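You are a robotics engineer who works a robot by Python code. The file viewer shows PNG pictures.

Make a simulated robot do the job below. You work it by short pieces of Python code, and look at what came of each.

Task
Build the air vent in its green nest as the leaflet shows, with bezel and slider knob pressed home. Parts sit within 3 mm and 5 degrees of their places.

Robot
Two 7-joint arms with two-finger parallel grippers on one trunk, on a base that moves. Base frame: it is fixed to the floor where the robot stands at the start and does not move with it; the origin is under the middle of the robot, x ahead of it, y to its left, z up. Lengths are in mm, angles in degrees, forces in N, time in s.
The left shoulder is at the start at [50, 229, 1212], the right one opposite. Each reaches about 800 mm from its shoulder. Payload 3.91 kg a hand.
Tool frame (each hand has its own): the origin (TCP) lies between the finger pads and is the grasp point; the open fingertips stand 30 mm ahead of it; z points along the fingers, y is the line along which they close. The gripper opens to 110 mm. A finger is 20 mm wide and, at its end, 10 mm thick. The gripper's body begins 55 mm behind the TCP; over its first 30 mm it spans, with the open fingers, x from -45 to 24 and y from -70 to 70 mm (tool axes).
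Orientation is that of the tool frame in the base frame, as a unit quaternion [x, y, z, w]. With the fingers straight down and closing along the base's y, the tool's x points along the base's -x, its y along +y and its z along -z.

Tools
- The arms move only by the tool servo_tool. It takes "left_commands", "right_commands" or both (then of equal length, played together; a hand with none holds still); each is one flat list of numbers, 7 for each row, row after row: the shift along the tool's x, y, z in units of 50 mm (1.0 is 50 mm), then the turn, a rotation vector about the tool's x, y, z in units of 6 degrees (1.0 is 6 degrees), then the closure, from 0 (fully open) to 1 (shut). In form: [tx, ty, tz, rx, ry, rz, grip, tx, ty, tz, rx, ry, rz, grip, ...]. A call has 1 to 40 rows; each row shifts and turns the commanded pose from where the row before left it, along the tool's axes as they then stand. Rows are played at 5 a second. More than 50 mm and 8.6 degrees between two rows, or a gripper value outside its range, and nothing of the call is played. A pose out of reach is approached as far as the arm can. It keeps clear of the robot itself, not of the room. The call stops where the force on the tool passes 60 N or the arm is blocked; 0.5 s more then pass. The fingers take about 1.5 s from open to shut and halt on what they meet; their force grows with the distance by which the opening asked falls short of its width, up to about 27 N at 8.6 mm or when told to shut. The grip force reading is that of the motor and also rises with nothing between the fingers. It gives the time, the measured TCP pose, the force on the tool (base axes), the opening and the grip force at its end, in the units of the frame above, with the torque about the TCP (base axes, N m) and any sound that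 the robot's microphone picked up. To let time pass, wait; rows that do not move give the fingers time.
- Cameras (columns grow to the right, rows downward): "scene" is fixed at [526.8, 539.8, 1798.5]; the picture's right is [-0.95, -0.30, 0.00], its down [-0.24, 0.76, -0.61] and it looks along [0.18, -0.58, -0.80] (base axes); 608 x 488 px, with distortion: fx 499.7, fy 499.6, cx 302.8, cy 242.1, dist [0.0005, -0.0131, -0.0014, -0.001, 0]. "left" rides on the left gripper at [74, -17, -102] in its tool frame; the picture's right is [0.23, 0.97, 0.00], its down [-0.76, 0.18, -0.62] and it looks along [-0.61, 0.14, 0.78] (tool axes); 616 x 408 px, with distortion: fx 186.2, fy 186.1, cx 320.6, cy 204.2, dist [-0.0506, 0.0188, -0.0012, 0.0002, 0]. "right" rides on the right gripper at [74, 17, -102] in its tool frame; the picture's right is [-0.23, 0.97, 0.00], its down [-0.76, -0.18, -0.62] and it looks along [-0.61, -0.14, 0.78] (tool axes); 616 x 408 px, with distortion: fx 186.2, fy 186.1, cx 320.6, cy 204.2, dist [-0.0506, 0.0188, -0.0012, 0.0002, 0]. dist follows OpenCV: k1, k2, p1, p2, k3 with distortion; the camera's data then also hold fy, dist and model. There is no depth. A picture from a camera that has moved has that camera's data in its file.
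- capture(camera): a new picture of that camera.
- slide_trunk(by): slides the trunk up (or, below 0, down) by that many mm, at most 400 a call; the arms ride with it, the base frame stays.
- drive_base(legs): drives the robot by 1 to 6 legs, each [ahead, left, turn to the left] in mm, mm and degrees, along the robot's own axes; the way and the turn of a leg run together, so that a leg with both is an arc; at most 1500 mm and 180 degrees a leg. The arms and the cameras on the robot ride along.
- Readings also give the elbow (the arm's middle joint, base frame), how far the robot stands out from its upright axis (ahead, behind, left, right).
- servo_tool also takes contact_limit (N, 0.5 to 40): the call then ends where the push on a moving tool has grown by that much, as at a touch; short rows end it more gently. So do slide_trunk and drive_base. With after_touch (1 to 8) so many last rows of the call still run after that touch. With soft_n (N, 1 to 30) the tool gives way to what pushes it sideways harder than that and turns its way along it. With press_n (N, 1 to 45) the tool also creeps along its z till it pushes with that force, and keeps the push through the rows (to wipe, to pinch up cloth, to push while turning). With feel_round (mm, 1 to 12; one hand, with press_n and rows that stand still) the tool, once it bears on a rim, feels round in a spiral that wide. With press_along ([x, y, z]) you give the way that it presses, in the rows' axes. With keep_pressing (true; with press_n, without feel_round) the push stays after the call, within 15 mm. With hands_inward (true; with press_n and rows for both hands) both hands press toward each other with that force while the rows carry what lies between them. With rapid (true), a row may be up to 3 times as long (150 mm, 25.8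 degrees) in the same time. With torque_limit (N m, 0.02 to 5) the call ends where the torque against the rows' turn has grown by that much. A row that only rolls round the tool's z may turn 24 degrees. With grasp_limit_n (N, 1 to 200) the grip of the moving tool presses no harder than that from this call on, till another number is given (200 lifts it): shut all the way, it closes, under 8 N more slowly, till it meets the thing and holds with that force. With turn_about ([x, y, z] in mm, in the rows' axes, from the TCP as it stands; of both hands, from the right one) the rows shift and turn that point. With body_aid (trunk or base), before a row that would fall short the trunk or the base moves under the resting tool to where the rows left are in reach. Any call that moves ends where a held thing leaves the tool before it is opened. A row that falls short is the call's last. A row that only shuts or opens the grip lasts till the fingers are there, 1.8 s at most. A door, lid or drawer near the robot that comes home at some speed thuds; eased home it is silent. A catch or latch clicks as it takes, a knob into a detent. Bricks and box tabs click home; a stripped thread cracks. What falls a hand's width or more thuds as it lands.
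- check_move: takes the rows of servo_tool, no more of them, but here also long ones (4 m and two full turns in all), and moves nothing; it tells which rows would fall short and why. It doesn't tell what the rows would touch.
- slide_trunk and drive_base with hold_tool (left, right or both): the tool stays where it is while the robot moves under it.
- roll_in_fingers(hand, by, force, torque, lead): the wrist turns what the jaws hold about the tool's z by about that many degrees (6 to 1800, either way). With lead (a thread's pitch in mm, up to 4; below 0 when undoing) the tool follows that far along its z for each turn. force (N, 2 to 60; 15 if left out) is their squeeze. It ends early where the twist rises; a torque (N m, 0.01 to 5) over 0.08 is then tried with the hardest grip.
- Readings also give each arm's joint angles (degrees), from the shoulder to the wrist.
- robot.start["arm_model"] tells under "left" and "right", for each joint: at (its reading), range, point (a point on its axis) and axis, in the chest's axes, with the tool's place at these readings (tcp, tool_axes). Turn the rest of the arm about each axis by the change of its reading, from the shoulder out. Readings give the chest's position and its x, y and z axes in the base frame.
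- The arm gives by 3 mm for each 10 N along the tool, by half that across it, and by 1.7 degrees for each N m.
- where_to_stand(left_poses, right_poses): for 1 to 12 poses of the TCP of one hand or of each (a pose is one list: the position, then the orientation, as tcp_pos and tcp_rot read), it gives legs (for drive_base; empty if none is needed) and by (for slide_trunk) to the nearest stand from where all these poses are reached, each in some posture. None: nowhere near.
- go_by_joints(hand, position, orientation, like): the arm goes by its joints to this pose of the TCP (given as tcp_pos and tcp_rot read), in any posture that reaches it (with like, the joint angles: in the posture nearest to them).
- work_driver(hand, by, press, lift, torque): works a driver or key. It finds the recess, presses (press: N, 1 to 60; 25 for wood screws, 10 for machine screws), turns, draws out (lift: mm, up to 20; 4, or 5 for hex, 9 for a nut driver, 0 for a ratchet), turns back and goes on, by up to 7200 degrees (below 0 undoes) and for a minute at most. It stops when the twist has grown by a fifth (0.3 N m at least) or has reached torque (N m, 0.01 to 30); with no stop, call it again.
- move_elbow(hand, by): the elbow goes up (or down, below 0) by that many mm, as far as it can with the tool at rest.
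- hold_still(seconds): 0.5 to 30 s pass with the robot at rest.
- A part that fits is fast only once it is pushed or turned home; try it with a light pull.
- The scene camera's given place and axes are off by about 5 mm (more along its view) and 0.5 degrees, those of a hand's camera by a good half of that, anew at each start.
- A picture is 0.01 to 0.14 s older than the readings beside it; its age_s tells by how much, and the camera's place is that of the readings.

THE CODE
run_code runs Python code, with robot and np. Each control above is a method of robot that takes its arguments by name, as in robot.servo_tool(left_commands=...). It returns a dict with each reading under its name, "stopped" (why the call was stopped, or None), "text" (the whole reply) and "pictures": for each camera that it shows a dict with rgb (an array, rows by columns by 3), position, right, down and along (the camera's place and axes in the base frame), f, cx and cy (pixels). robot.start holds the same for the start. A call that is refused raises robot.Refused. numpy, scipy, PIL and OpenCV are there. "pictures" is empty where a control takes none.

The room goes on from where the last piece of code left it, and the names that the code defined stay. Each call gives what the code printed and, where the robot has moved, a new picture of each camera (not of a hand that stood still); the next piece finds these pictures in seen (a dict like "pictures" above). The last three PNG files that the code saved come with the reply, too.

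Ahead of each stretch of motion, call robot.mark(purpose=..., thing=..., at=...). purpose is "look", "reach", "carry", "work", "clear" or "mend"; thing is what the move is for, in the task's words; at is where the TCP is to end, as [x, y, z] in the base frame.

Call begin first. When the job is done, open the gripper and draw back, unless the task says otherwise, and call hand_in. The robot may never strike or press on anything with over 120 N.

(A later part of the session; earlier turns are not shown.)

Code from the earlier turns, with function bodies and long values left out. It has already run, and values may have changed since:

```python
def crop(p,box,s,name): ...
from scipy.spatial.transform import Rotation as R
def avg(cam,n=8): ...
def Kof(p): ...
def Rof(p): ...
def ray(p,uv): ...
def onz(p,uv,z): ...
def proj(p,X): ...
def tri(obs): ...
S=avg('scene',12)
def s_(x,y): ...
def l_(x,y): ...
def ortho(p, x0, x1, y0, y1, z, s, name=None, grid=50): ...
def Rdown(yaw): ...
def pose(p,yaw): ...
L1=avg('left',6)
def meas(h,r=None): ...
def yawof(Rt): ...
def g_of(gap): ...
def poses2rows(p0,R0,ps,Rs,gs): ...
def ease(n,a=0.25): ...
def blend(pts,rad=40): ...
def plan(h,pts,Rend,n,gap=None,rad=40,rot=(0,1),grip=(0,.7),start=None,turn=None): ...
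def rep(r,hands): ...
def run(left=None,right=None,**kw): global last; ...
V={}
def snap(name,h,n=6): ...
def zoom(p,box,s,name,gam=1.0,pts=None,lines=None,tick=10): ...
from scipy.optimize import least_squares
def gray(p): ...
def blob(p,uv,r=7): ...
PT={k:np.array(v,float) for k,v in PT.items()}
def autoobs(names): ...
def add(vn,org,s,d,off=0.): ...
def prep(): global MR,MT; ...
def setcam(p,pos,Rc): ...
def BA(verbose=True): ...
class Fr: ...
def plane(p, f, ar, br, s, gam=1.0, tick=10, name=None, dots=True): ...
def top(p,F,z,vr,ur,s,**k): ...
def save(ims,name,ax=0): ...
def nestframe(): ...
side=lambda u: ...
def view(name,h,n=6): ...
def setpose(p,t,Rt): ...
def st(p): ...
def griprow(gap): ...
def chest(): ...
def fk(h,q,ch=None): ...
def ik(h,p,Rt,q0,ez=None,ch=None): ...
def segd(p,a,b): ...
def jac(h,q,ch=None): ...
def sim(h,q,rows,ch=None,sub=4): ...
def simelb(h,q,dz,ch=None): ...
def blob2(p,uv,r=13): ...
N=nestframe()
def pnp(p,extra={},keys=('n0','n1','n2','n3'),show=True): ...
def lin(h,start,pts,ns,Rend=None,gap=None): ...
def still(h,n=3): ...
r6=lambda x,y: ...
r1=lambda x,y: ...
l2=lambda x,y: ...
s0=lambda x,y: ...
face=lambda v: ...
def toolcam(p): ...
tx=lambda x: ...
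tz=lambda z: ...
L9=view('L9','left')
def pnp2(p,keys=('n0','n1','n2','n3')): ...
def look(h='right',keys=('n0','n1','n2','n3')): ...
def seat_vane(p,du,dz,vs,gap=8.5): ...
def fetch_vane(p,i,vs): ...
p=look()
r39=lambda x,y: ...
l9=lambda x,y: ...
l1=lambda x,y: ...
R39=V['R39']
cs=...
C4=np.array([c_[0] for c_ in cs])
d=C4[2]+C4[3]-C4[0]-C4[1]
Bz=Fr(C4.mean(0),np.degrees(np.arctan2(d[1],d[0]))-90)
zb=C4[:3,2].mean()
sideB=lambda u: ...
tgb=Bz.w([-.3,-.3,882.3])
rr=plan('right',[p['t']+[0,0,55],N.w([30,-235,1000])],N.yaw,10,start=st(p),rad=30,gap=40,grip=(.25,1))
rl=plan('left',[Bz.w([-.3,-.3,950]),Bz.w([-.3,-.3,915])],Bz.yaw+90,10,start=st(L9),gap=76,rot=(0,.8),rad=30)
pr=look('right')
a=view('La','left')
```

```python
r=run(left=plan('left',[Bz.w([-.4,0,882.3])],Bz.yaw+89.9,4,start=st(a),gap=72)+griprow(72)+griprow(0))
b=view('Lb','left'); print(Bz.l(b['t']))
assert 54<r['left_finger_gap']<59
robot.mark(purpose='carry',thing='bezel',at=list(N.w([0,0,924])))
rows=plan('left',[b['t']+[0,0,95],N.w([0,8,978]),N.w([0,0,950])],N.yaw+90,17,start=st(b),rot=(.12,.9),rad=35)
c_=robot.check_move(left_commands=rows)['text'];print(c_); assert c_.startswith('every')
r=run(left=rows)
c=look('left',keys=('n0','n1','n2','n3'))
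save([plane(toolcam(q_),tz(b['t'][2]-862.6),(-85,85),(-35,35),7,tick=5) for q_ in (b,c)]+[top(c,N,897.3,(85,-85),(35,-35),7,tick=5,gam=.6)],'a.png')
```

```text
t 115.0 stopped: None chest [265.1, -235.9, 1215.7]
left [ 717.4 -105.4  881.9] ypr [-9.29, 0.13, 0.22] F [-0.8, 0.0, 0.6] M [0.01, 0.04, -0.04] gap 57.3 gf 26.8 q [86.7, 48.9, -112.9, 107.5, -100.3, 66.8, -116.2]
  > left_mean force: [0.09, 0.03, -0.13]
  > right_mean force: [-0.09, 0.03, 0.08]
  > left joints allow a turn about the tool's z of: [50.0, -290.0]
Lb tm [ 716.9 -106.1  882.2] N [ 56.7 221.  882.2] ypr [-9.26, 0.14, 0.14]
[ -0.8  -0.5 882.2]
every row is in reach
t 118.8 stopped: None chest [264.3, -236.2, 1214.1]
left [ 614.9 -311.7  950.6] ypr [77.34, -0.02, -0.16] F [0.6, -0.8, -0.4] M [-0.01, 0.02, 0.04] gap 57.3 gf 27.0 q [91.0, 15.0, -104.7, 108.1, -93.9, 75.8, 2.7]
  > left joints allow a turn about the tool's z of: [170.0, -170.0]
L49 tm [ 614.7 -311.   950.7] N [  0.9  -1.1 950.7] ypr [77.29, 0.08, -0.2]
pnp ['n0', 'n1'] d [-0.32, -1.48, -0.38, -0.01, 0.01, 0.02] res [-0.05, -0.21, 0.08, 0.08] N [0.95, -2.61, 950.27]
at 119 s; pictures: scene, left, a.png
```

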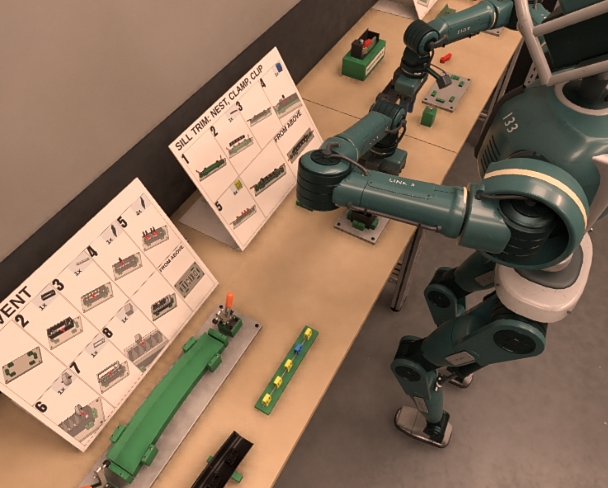

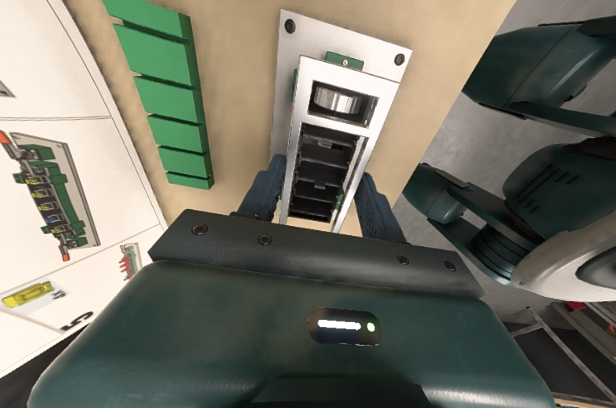

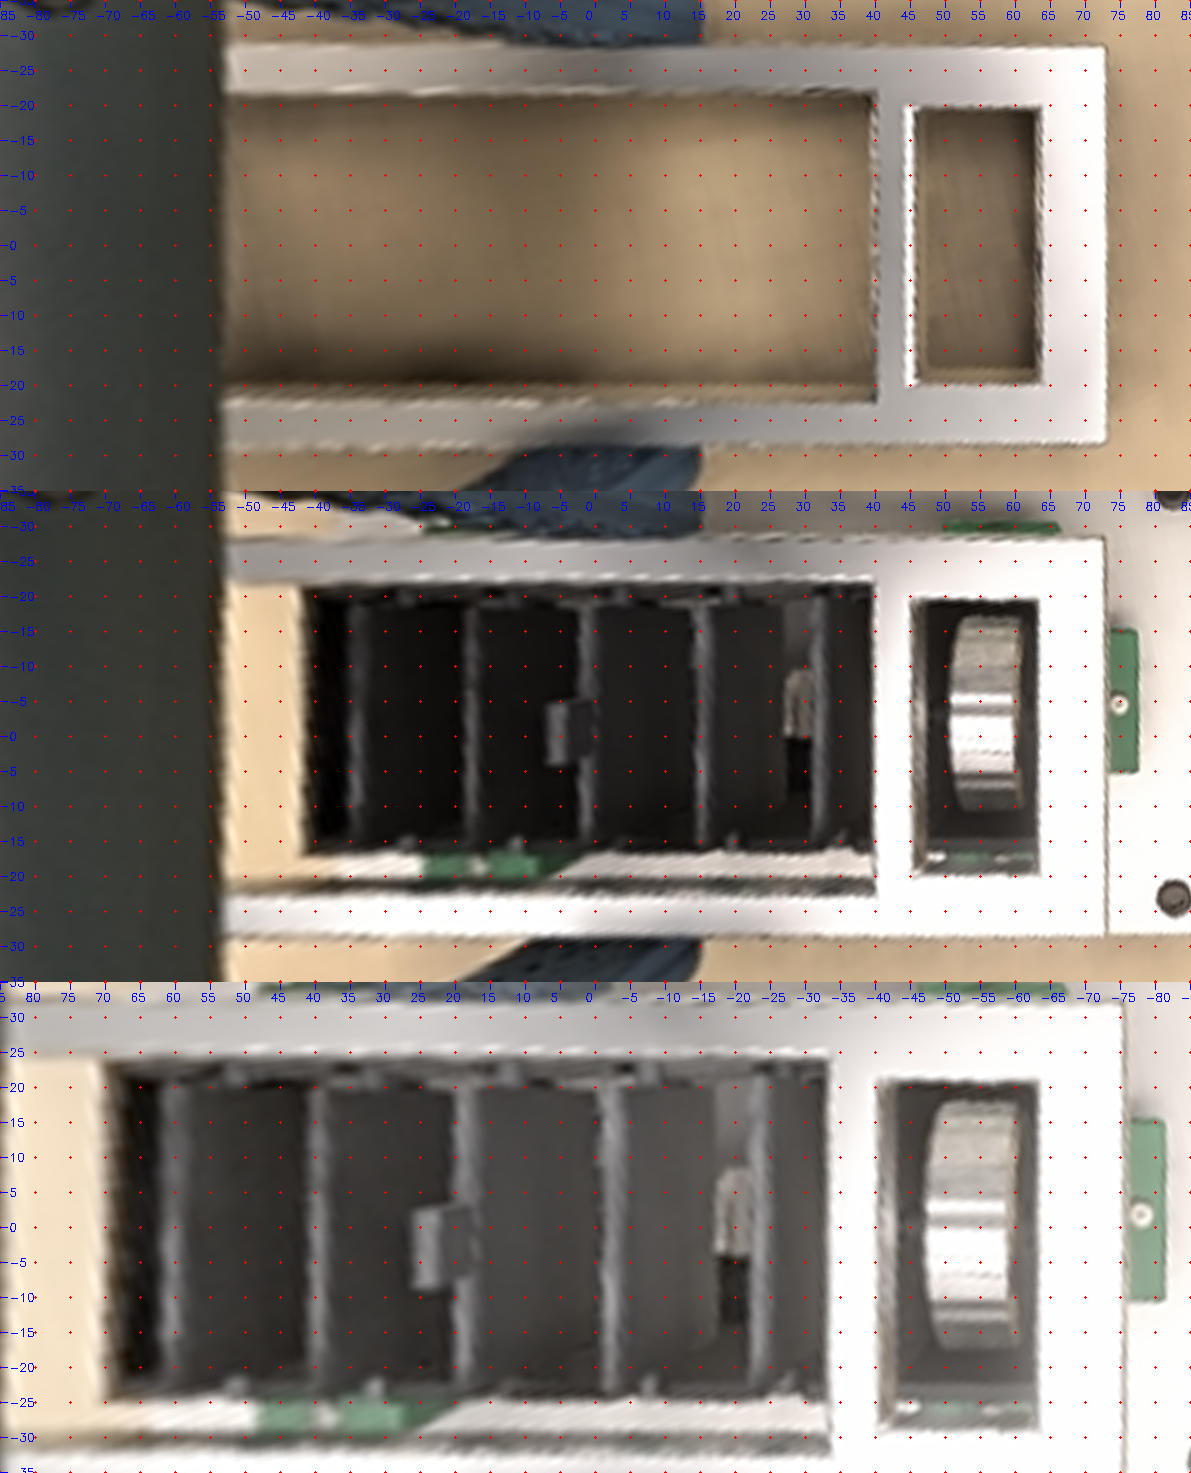

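```python
RL=Rdown(N.yaw+90)
r=run(left=lin('left',st(c),[N.w([.05,-.5,942]),N.w([.05,-.5,933.5])],[2,3],N.yaw+90),contact_limit=6)
d=look('left')
pr=look('right')
zt=d['t'][2]-19.6
save([top(d,N,zt,(85,-85),(35,-35),7,tick=5),top(d,N,897.3,(85,-85),(35,-35),7,tick=5,gam=.6),top(pr,N,zt,(85,-85),(35,-35),7,tick=5,gam=.8)],'a.png')
```

```text
t 120.3 stopped: None chest [263.8, -235.9, 1213.3]
left [ 613.1 -308.8  933. ] ypr [77.82, 0.05, -0.25] F [0.0, 0.4, -1.3] M [0.01, -0.04, -0.01] gap 57.3 gf 27.3 q [90.2, 14.9, -106.9, 108.1, -95.4, 73.8, 3.7]
  > left joints allow a turn about the tool's z of: [170.0, -170.0]
L50 tm [ 612.5 -308.1  933. ] N [ -1.8   1.2 933. ] ypr [77.85, 0.12, -0.25]
pnp ['n0', 'n1'] d [-0.18, -1.01, 0.07, -0.01, 0.0, 0.01] res [0.02, -0.06, 0.0, 0.0] N [-1.78, 0.22, 933.12]
R51 tm [ 590.5 -546.   998.9] N [  27.9 -235.8  998.9] ypr [-12.63, -0.28, 0.05]
pnp ['n0', 'n1'] d [-0.5, -0.03, 0.16, 0.0, 0.01, 0.02] res [-0.08, -0.11, 0.06, 0.11] N [27.45, -235.93, 999.09]
at 120 s; pictures: scene, left, a.png
```

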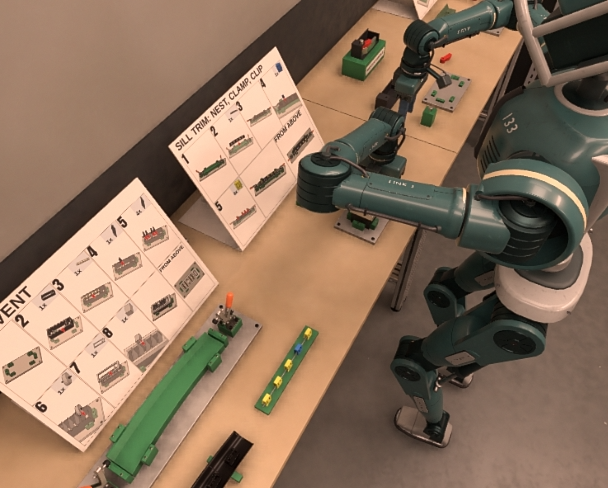

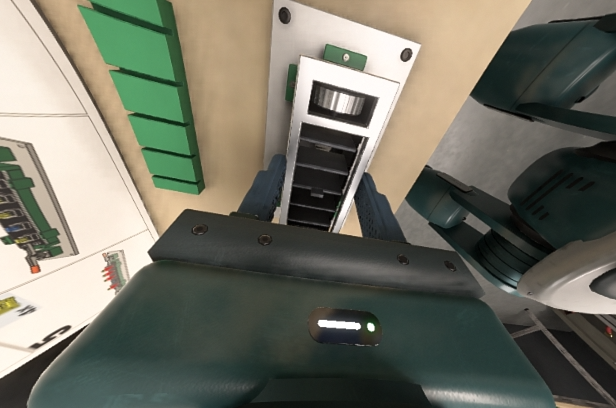

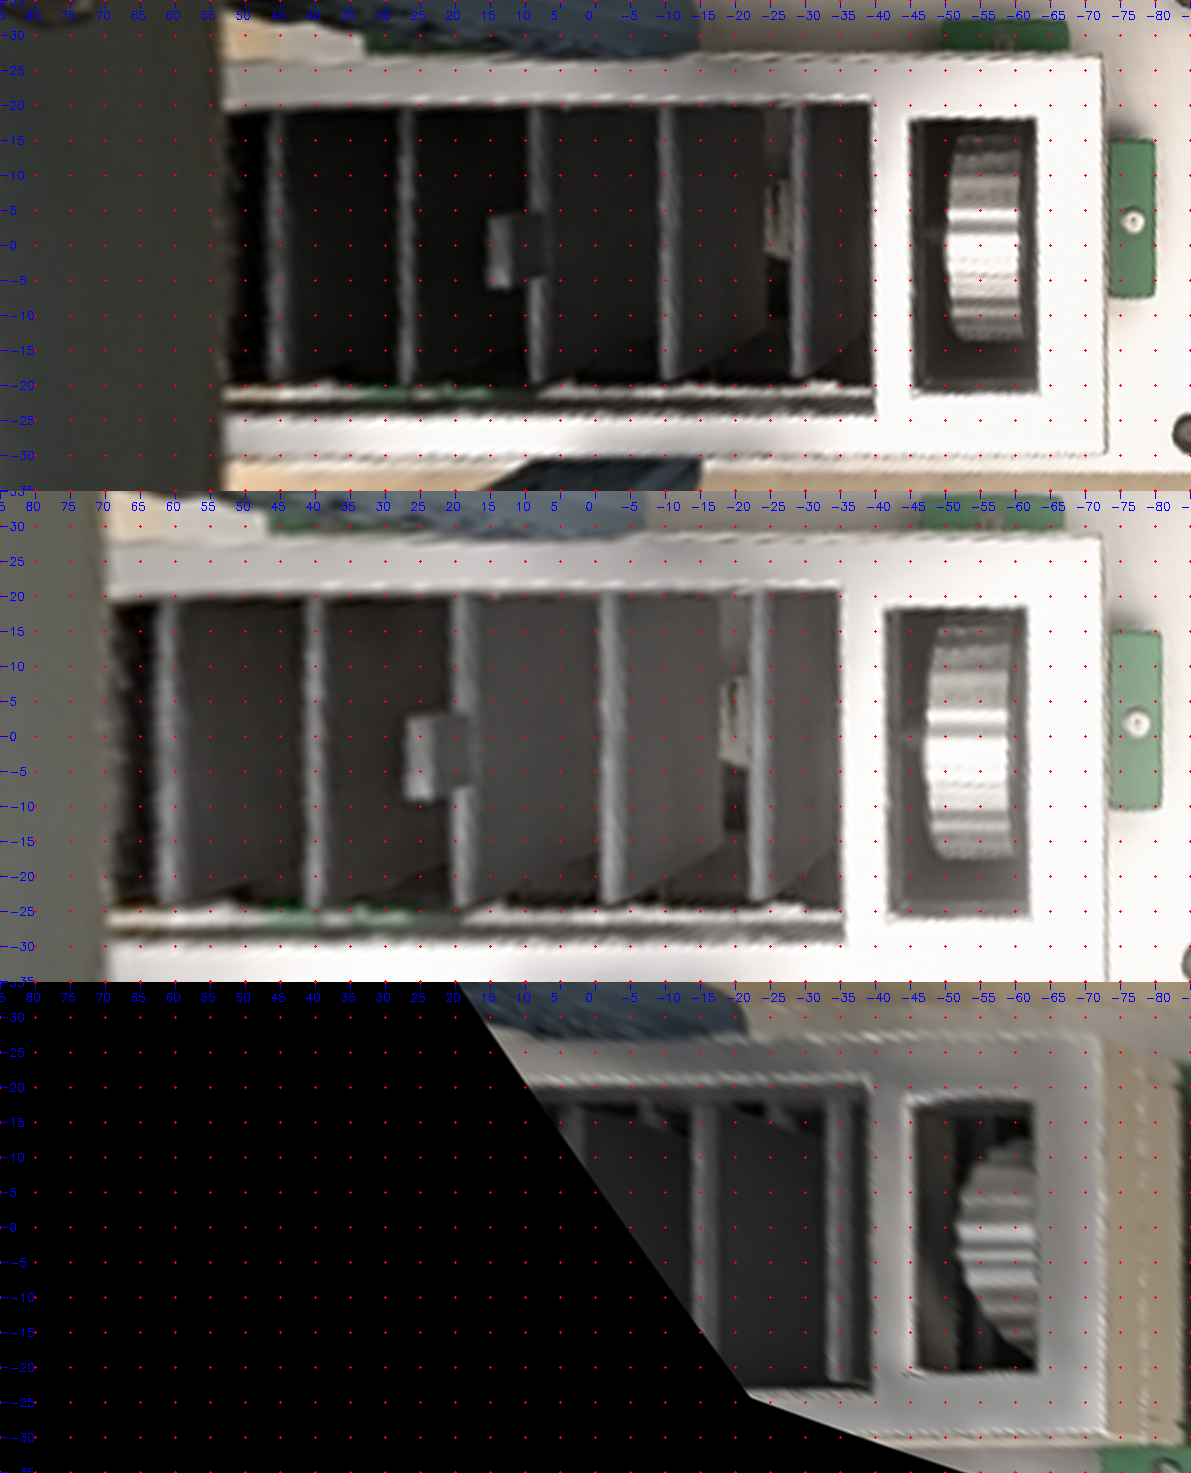

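```python
t=N.l(d['t'])
r=run(left=lin('left',st(d),[N.w([t[0]+1.4,t[1]-.45,932.3])],[2],N.yaw+90.1))
d=look('left')
t=N.l(d['t']); e=np.array([0-t[0],-.35-t[1]]); print(e)
if np.abs(e).max()<.9:
    t[:2]+=.6*e
    r=run(left=lin('left',(d['t'],RL),[N.w([t[0],t[1],931]),N.w([t[0],t[1],921])],[1,5]),contact_limit=6)
    d=look('left'); pr=look('right'); zt=d['t'][2]-19.6
    save([top(d,N,zt,(85,-85),(35,-35),7,tick=5),top(pr,N,zt,(85,-85),(35,-35),7,tick=5,gam=.8)],'a.png')
    endp=lambda v:(lambda a,b:N.w(np.c_[a,np.full(a.size,v),b]))
    plane(pr,endp(-73.2),(-40,40),(925,855),10,tick=5,gam=.7,name='b.png')
```

```text
t 121.0 stopped: None chest [263.8, -236.0, 1213.3]
left [ 613.9 -308.4  933.6] ypr [77.82, 0.05, 0.48] F [0.5, -0.3, 1.2] M [-0.02, 0.02, 0.02] gap 57.3 gf 26.8 q [90.0, 14.8, -106.7, 107.1, -94.5, 74.0, 2.7]
  > left joints allow a turn about the tool's z of: [170.0, -170.0]
L52 tm [ 614.3 -308.3  933.1] N [ -0.    1.4 933.1] ypr [77.81, 0.04, 0.44]
pnp ['n3'] d [-3.38, 0.23, -0.2, 0.0, 0.02, 0.02] res [0.19, 0.01] N [-3.36, 0.89, 932.94]
[ 3.4 -1.2]
at 121 s; pictures: scene
```

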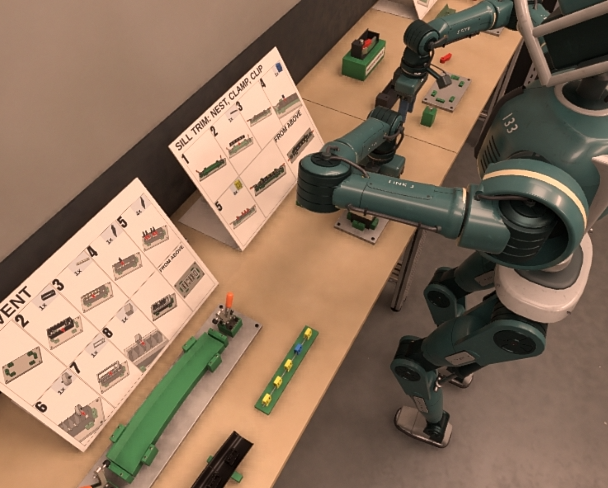

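```python
def pnp(p,extra={},keys=('n0','n1','n2','n3'),show=True):
    o={}; setpose(p,p['tm'],p['Rm'])
    for k in keys:
        u=proj(p,PT[k])[0]
        if 6<u[0]<610 and 6<u[1]<240:
            b=blob2(p,u); 
            if np.isfinite(b).all(): b=blob2(p,b)
            if np.linalg.norm(b-u)<5: o[k]=b
    o.update(extra); p['obs']=o
    def f(d):
        setpose(p,p['tm']+d[:3],R.from_rotvec(d[3:],degrees=True)*p['Rm'])
        return np.r_[d/[.7,.7,.7,.06,.06,.06],((proj(p,[PT[k] for k in o])-list(o.values()))/.2).ravel() if o else []]
    s=least_squares(f,np.zeros(6),loss='soft_l1',f_scale=2); f(s.x)
    if show: print('pnp',list(o),'d',s.x.round(2).tolist(),'res',(s.fun[6:]*.2).round(2).tolist(),'N',N.l(p['t']).round(2).tolist())
pnp(d,keys=('n0','n1')); pr=look('right',keys=('n0','n1')); zt=d['t'][2]-19.6
save([top(d,N,zt,(85,-85),(35,-35),7,tick=5),top(pr,N,zt,(85,-85),(35,-35),7,tick=5,gam=.8)],'a.png')
```

```text
pnp ['n0', 'n1'] d [0.25, -1.77, -0.5, -0.0, -0.0, 0.03] res [-0.03, -0.17, 0.02, 0.07] N [0.61, -0.28, 932.64]
R53 tm [ 590.5 -546.   998.9] N [  27.9 -235.8  998.9] ypr [-12.63, -0.28, 0.05]
pnp ['n0', 'n1'] d [-0.58, 0.0, 0.09, 0.0, 0.01, 0.02] res [-0.07, -0.06, 0.06, 0.05] N [27.35, -235.92, 998.96]
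at 121 s; pictures: a.png
```

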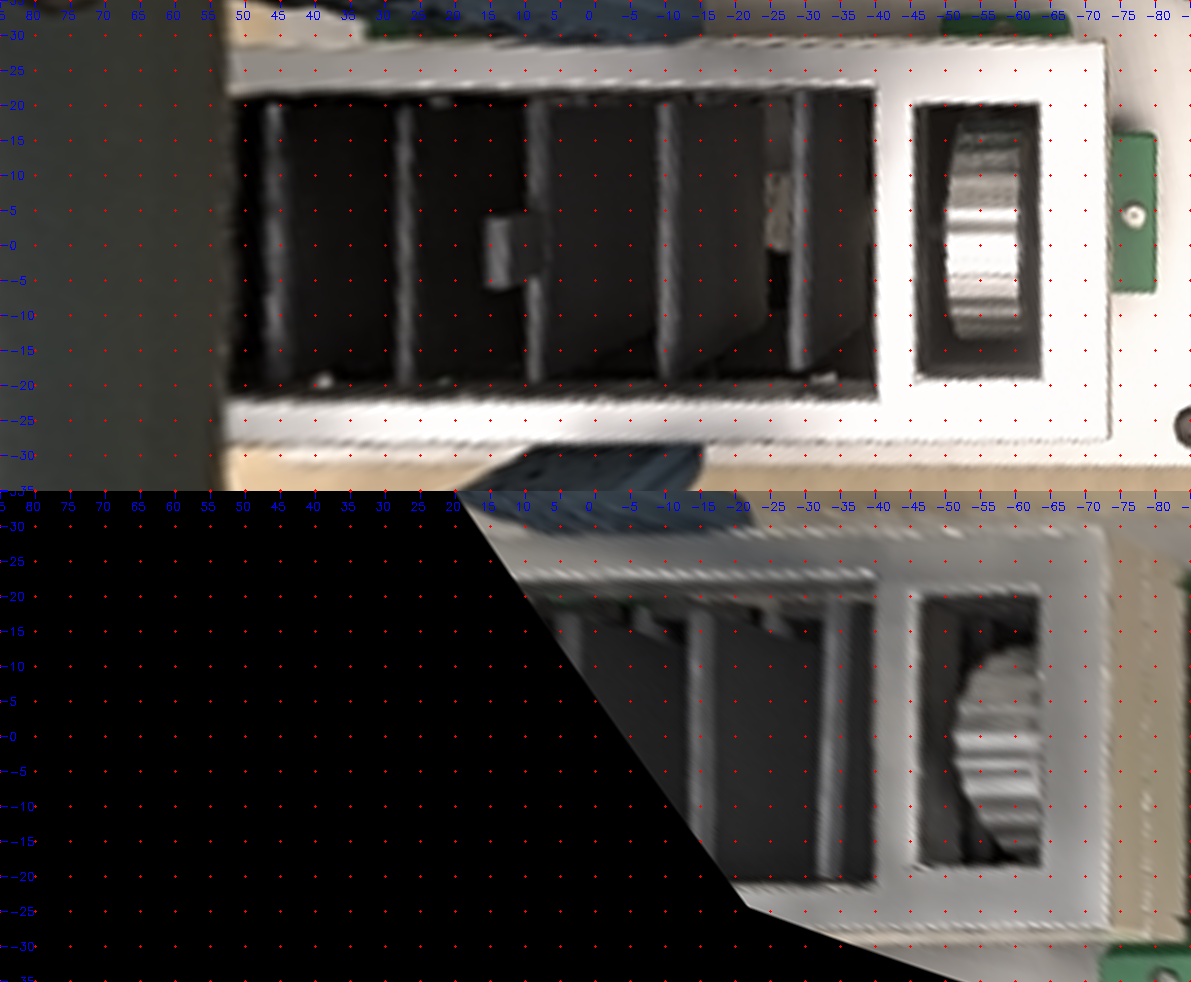

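```python
t=N.l(d['t']); t[0]-=.4
r=run(left=lin('left',(d['t'],RL),[N.w([t[0],t[1],931]),N.w([t[0],t[1],921])],[1,5]),contact_limit=6)
endp=lambda v:(lambda a,b:N.w(np.c_[a,np.full(a.size,v),b]))
def bezview():
    d=look('left',keys=('n0','n1')); pr=look('right',keys=('n0','n1')); zt=d['t'][2]-19.6
    save([top(d,N,zt,(85,-85),(35,-35),7,tick=5),top(pr,N,zt,(85,-85),(35,-35),7,tick=5,gam=.8)],'a.png')
    plane(pr,endp(-73.2),(-40,40),(925,855),10,tick=5,gam=.7,name='b.png'); return d,pr
d,pr=bezview()
```

```text
t 122.2 stopped: stopped in row 3 (left hand): the force on the tool changed by as much as was asked; the commanded pose now lies on the row's line, as far along as the tool got chest [263.8, -236.0, 1213.2]
left [ 613.8 -308.9  933.3] ypr [77.82, -0.02, 0.57] F [0.5, 0.5, 0.3] M [0.01, 0.05, 0.03] gap 57.3 gf 26.6 q [89.9, 14.7, -106.7, 107.0, -94.5, 74.1, 2.7]
  > left joints allow a turn about the tool's z of: [170.0, -170.0]
  > stopped in row 3 (left hand): the force on the tool changed by as much as was asked; the commanded pose now lies on the row's line, as far along as the tool got
L54 tm [ 614.2 -308.8  932.8] N [  0.    0.9 932.8] ypr [77.8, -0.02, 0.49]
pnp ['n0', 'n1'] d [0.3, -1.78, -0.47, -0.01, -0.0, 0.03] res [-0.04, -0.13, 0.02, 0.05] N [0.68, -0.74, 932.35]
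R55 tm [ 590.4 -546.   998.9] N [  27.8 -235.8  998.9] ypr [-12.62, -0.27, 0.05]
pnp ['n0', 'n1'] d [-0.55, 0.06, 0.07, 0.0, 0.0, 0.02] res [-0.07, -0.05, 0.07, 0.03] N [27.26, -235.87, 998.93]
at 122 s; pictures: scene, a.png, b.png
```

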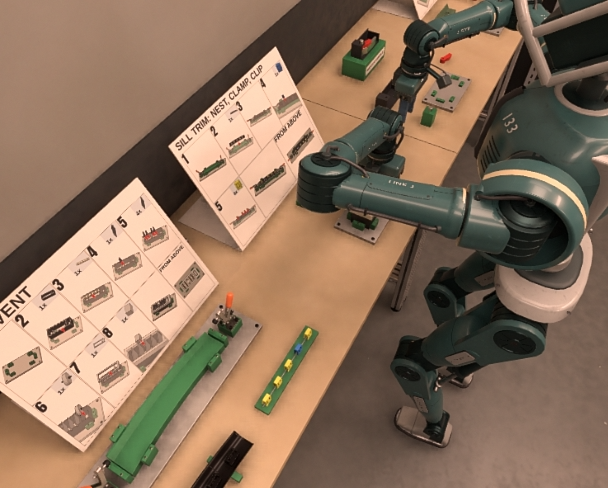

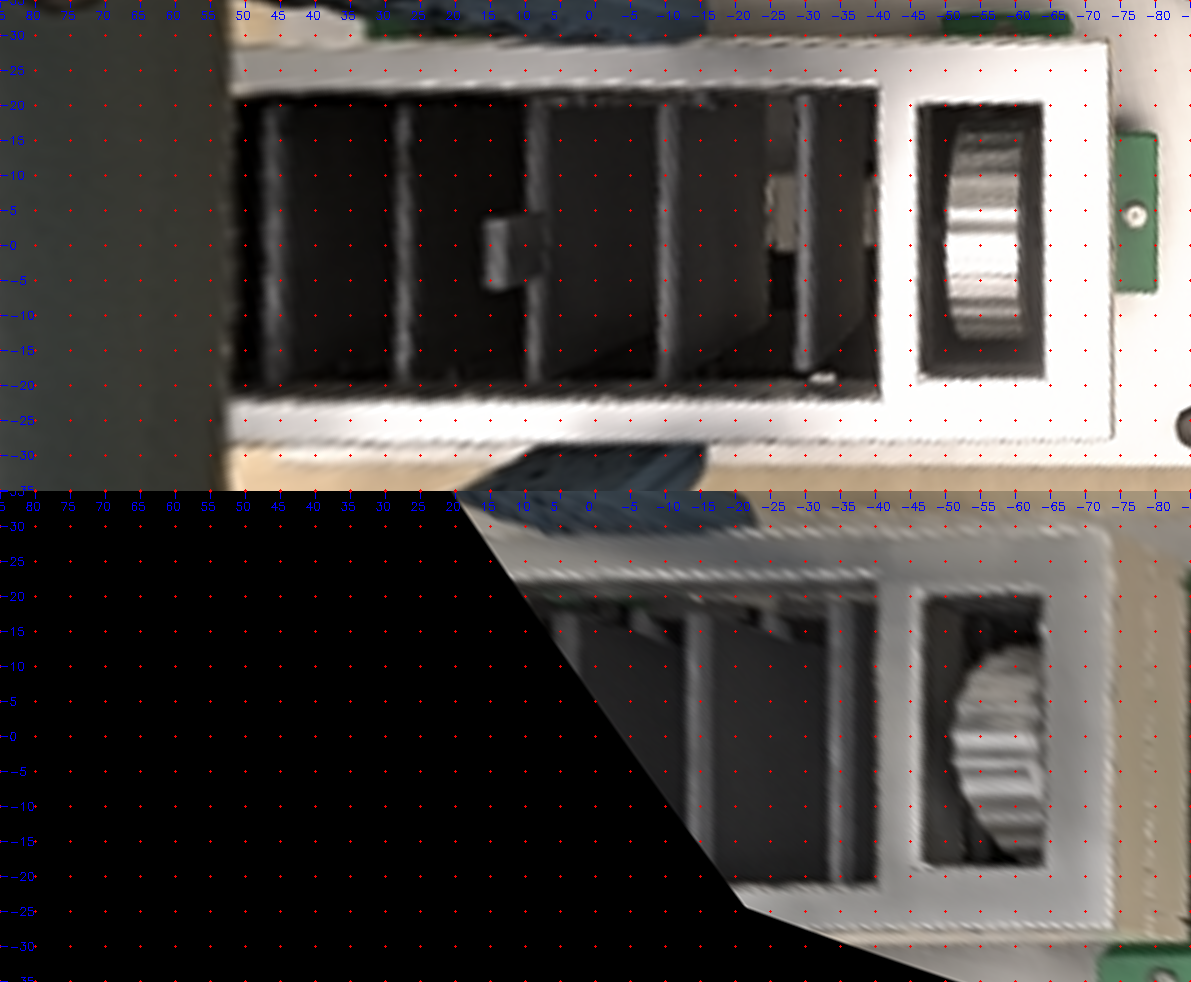

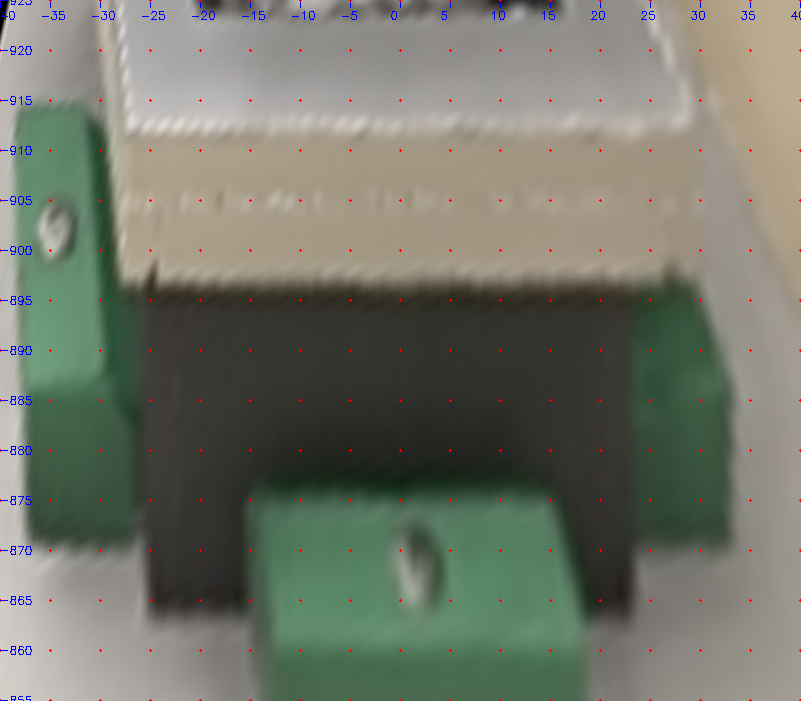

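```python
t=N.l(d['t']); t[0]-=.85; t[1]+=.3
r=run(left=lin('left',(d['t'],RL),[N.w([t[0],t[1],932.4]),N.w([t[0],t[1],921.5])],[2,7],N.yaw+89.9),contact_limit=12)
d,pr=bezview()
```

```text
t 124.2 stopped: None chest [263.9, -236.1, 1213.4]
left [ 614.  -308.   924.9] ypr [77.5, 0.11, 0.23] F [3.1, -0.7, 6.3] M [-0.07, -0.06, -0.15] gap 57.3 gf 26.6 q [89.2, 14.7, -107.4, 107.1, -96.0, 73.3, 2.8]
  > left joints allow a turn about the tool's z of: [170.0, -170.0]
  > heard: snap
L56 tm [ 613.4 -308.2  924.5] N [ -0.9   1.3 924.5] ypr [77.5, 0.12, 0.15]
pnp ['n0', 'n1'] d [0.41, -1.55, 0.23, -0.01, -0.0, 0.02] res [0.02, -0.06, -0.04, 0.01] N [-0.16, -0.12, 924.75]
R57 tm [ 590.6 -546.1  998.8] N [  28.  -235.9  998.8] ypr [-12.63, -0.27, 0.05]
pnp ['n0', 'n1'] d [-0.56, -0.06, 0.2, 0.0, 0.01, 0.01] res [-0.06, -0.08, 0.04, 0.08] N [27.45, -236.06, 998.97]
at 124 s; pictures: scene, left, a.png, b.png
```

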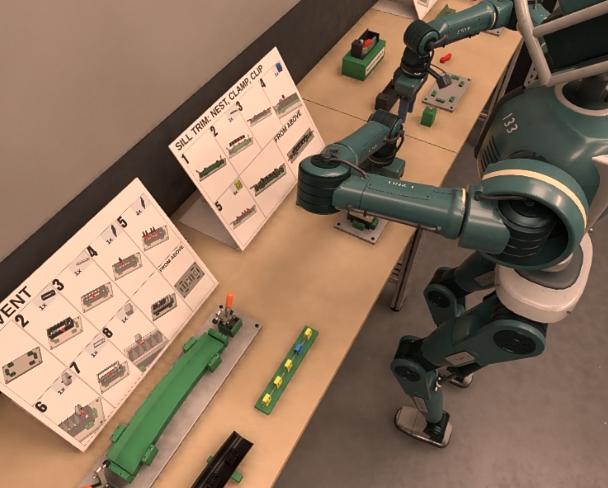

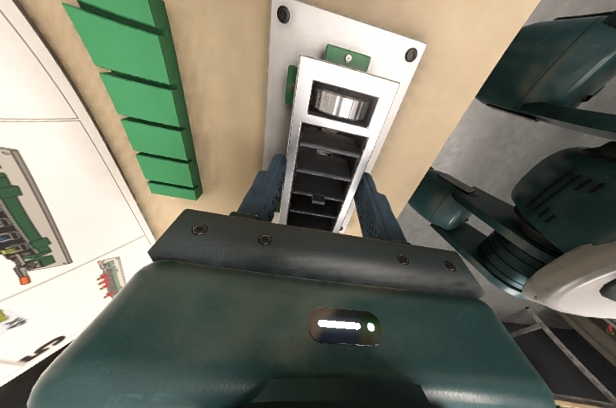

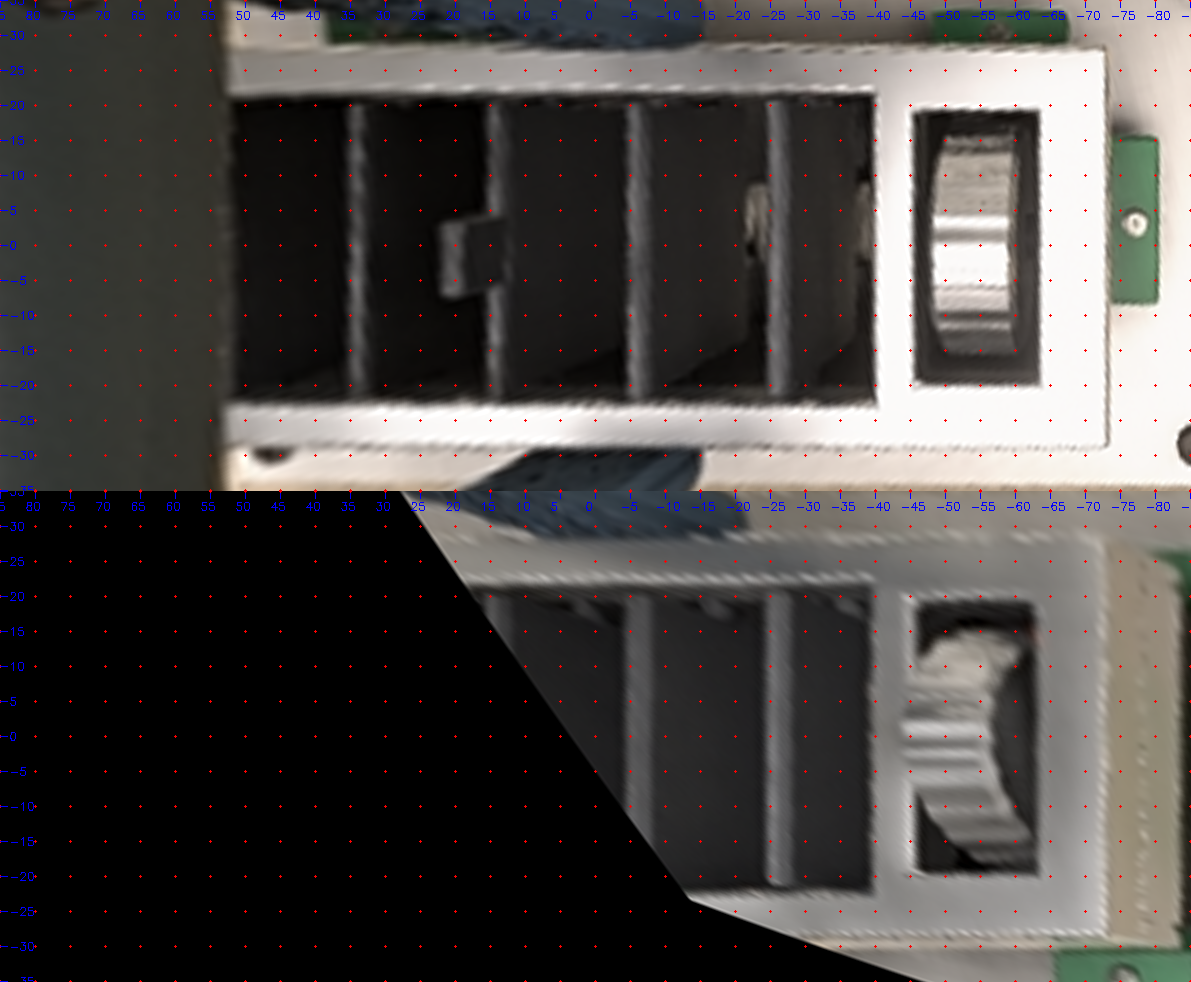

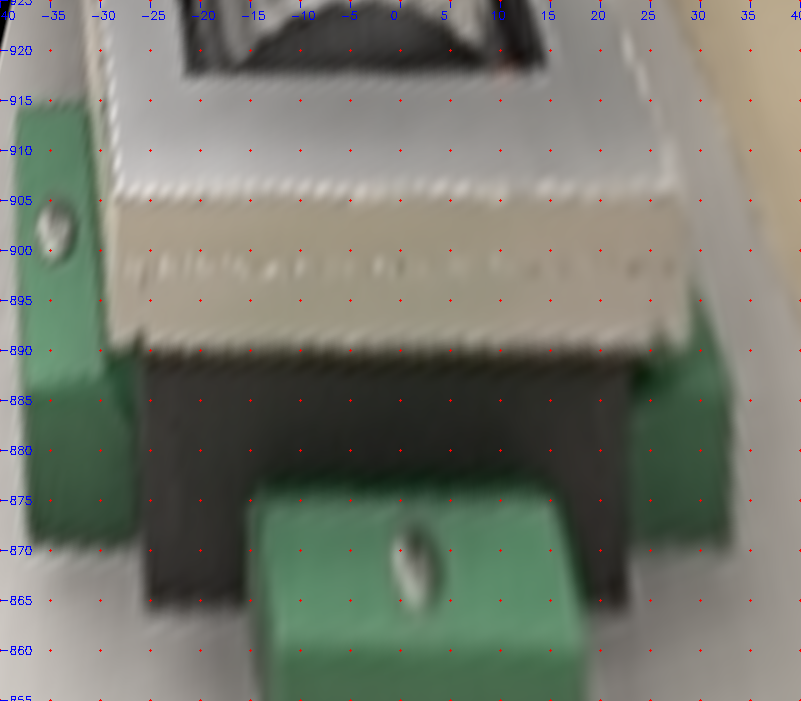

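```python
robot.mark(purpose='work',thing='bezel',at=list(d['t']))
r=run(left=still('left',5),press_n=25)
d1=look('left',keys=('n0','n1')); pr1=look('right',keys=('n0','n1'))
plane(pr1,endp(-73.2),(-40,40),(925,855),10,tick=5,gam=.7,name='b.png')
```

```text
t 125.4 stopped: None chest [263.3, -236.8, 1213.2]
left [ 613.9 -308.   924.7] ypr [77.66, 0.22, -0.27] F [2.2, 0.9, 25.2] M [0.06, -0.03, -0.09] gap 57.3 gf 27.1 q [89.1, 14.7, -107.5, 107.1, -96.3, 73.2, 3.0]
  > left_mean force: [2.2, 1.6, 22.01]
  > right_mean force: [0.18, -0.17, -0.01]
  > left joints allow a turn about the tool's z of: [170.0, -170.0]
L58 tm [ 613.4 -307.9  924.6] N [ -0.9   1.6 924.6] ypr [77.65, 0.18, -0.21]
pnp ['n0', 'n1'] d [0.15, -1.85, -0.01, -0.01, -0.0, 0.01] res [-0.01, -0.04, 0.0, -0.01] N [-0.4, -0.17, 924.63]
R59 tm [ 589.1 -545.6  999. ] N [  26.4 -235.7  999. ] ypr [-12.6, -0.25, 0.09]
pnp ['n0', 'n1'] d [0.15, -0.41, 0.21, -0.01, -0.01, 0.01] res [-0.11, -0.06, 0.11, 0.12] N [26.63, -236.08, 999.23]
at 125 s; pictures: scene, b.png
```

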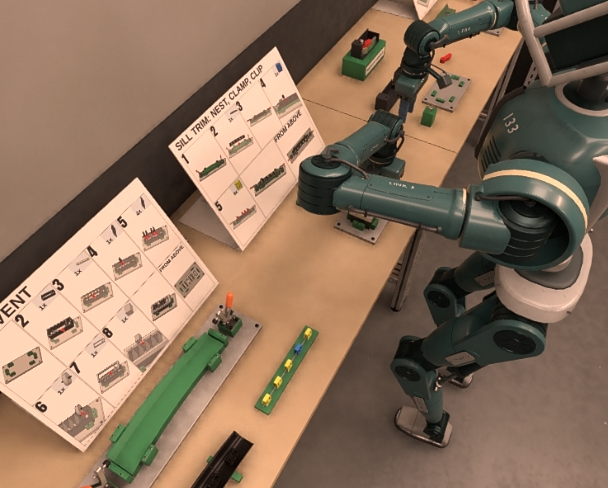

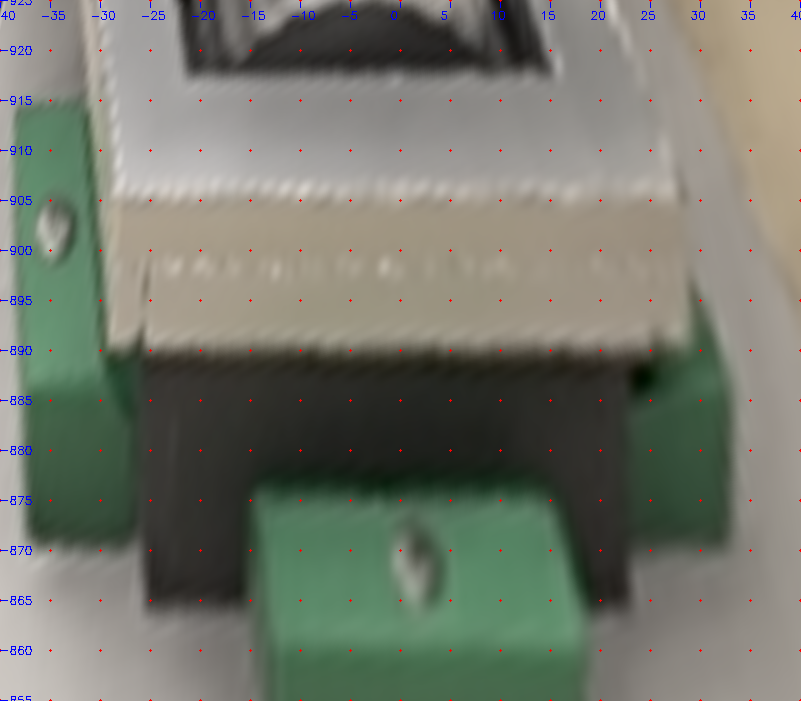

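```python
r=run(left=lin('left',(d1['t'],RL),[d1['t']+[0,0,5]],[3]))
if r['left_tcp_pos'][2]<926.8:
    r=run(left=lin('left',(d1['t'],RL),[d1['t']+[0,0,3.5+.3*max(0,r['left_wrist_force'][2])]],[3]))
d2=look('left',keys=('n0','n1')); pr2=look('right',keys=('n0','n1'))
save([plane(q_,endp(-73.2),(-40,40),(925,855),8,tick=5,gam=.7) for q_ in (pr1,pr2)],'b.png',1)
save([plane(toolcam(q_),tz(19.6),(-60,85),(-35,35),7,tick=5,gam=.7) for q_ in (d1,d2)],'a.png')
```

```text
t 126.1 stopped: None chest [263.5, -235.6, 1213.0]
left [ 614.  -308.1  924.7] ypr [77.66, 0.25, 0.05] F [0.3, -1.3, 13.3] M [0.01, -0.18, -0.02] gap 57.3 gf 26.5 q [89.1, 14.8, -107.4, 107.2, -96.2, 73.3, 3.0]
  > left joints allow a turn about the tool's z of: [170.0, -170.0]
t 126.9 stopped: None chest [264.2, -236.8, 1213.7]
left [ 614.3 -308.   924.9] ypr [77.5, 0.11, 0.23] F [0.6, -1.0, -2.5] M [-0.09, -0.04, -0.09] gap 57.3 gf 26.5 q [89.1, 14.8, -107.3, 107.2, -96.0, 73.4, 2.8]
  > left joints allow a turn about the tool's z of: [170.0, -170.0]
L60 tm [ 614.2 -308.4  925.2] N [ -0.1   1.3 925.2] ypr [77.55, 0.1, 0.27]
pnp ['n0', 'n1'] d [0.06, -1.47, -0.09, -0.01, 0.0, 0.03] res [0.01, -0.12, -0.01, 0.05] N [0.23, -0.08, 925.09]
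R61 tm [ 590.4 -546.   998.6] N [  27.8 -235.8  998.6] ypr [-12.66, -0.25, 0.11]
pnp ['n0', 'n1'] d [-0.36, -0.16, 0.38, 0.0, -0.0, 0.01] res [-0.09, -0.1, 0.08, 0.15] N [27.51, -236.02, 998.95]
at 127 s; pictures: scene, b.png, a.png
```

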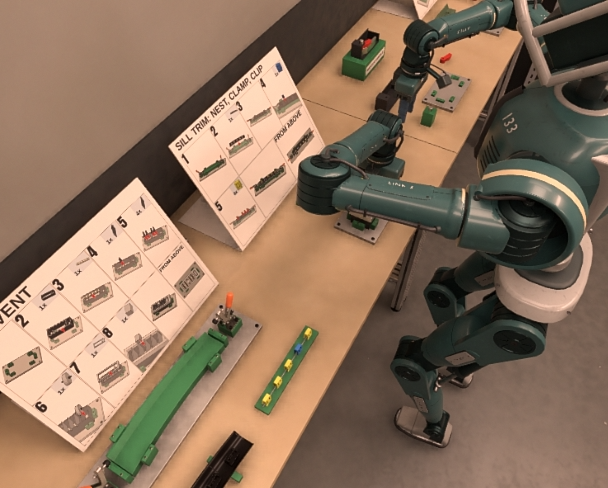

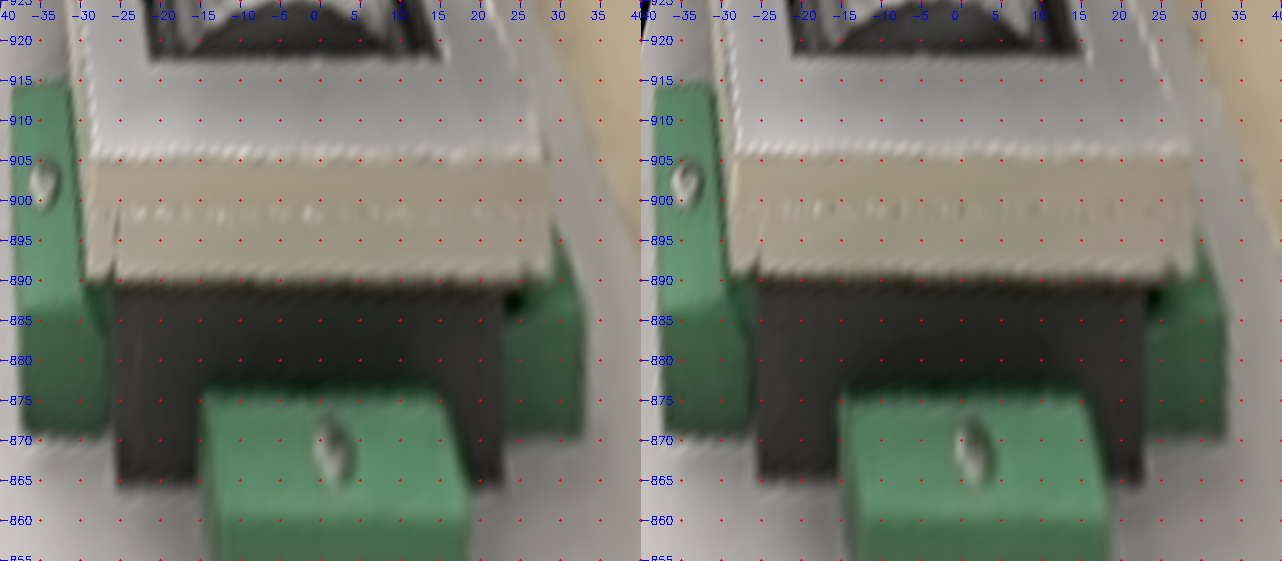

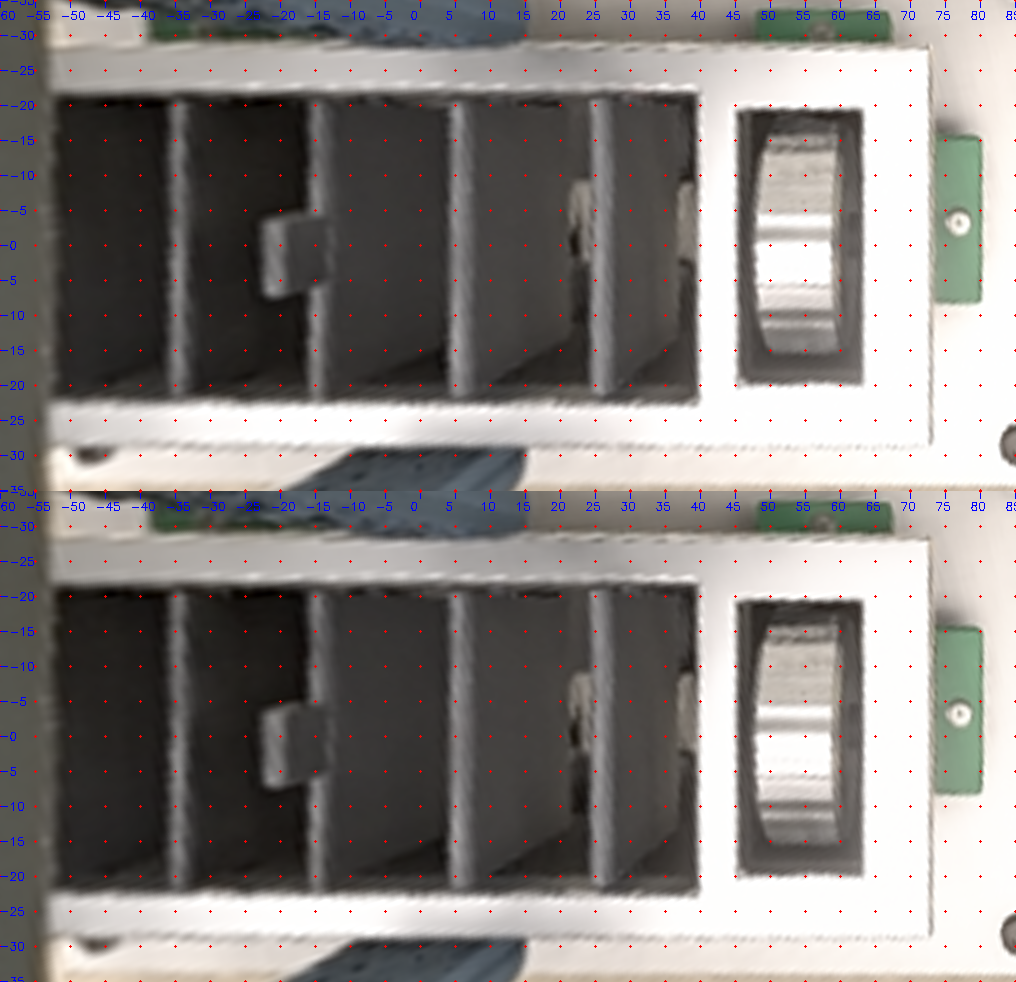

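```python
r=run(left=lin('left',(d2['t'],RL),[d2['t']+[0,0,3]],[2]),contact_limit=6)
d3=look('left',keys=('n0','n1')); pr3=look('right',keys=('n0','n1'))
save([plane(q_,endp(-73.2),(-40,40),(925,855),8,tick=5,gam=.7) for q_ in (pr1,pr3)],'b.png',1)
save([plane(toolcam(q_),tz(19.6),(-60,85),(-35,35),7,tick=5,gam=.7) for q_ in (d1,d3)],'a.png')
```

```text
t 127.7 stopped: None chest [264.2, -236.8, 1213.9]
left [ 612.8 -308.7  929.8] ypr [77.57, 0.27, 0.22] F [1.8, -2.1, -1.9] M [-0.17, -0.1, -0.08] gap 57.3 gf 26.4 q [89.4, 15.0, -106.9, 107.5, -95.6, 73.6, 2.7]
  > left joints allow a turn about the tool's z of: [170.0, -170.0]
L62 tm [ 612.9 -308.7  929.8] N [ -1.3   0.7 929.8] ypr [77.54, 0.31, 0.18]
pnp ['n0', 'n1'] d [1.1, -0.77, -1.1, 0.0, -0.01, 0.02] res [-0.11, -0.1, 0.05, 0.03] N [-0.05, 0.21, 928.7]
R63 tm [ 590.4 -546.   998.6] N [  27.8 -235.9  998.6] ypr [-12.66, -0.25, 0.11]
pnp ['n0', 'n1'] d [-0.36, -0.23, 0.37, 0.0, -0.0, 0.02] res [-0.1, -0.11, 0.09, 0.16] N [27.55, -236.19, 998.94]
at 128 s; pictures: scene, left, b.png, a.png
```

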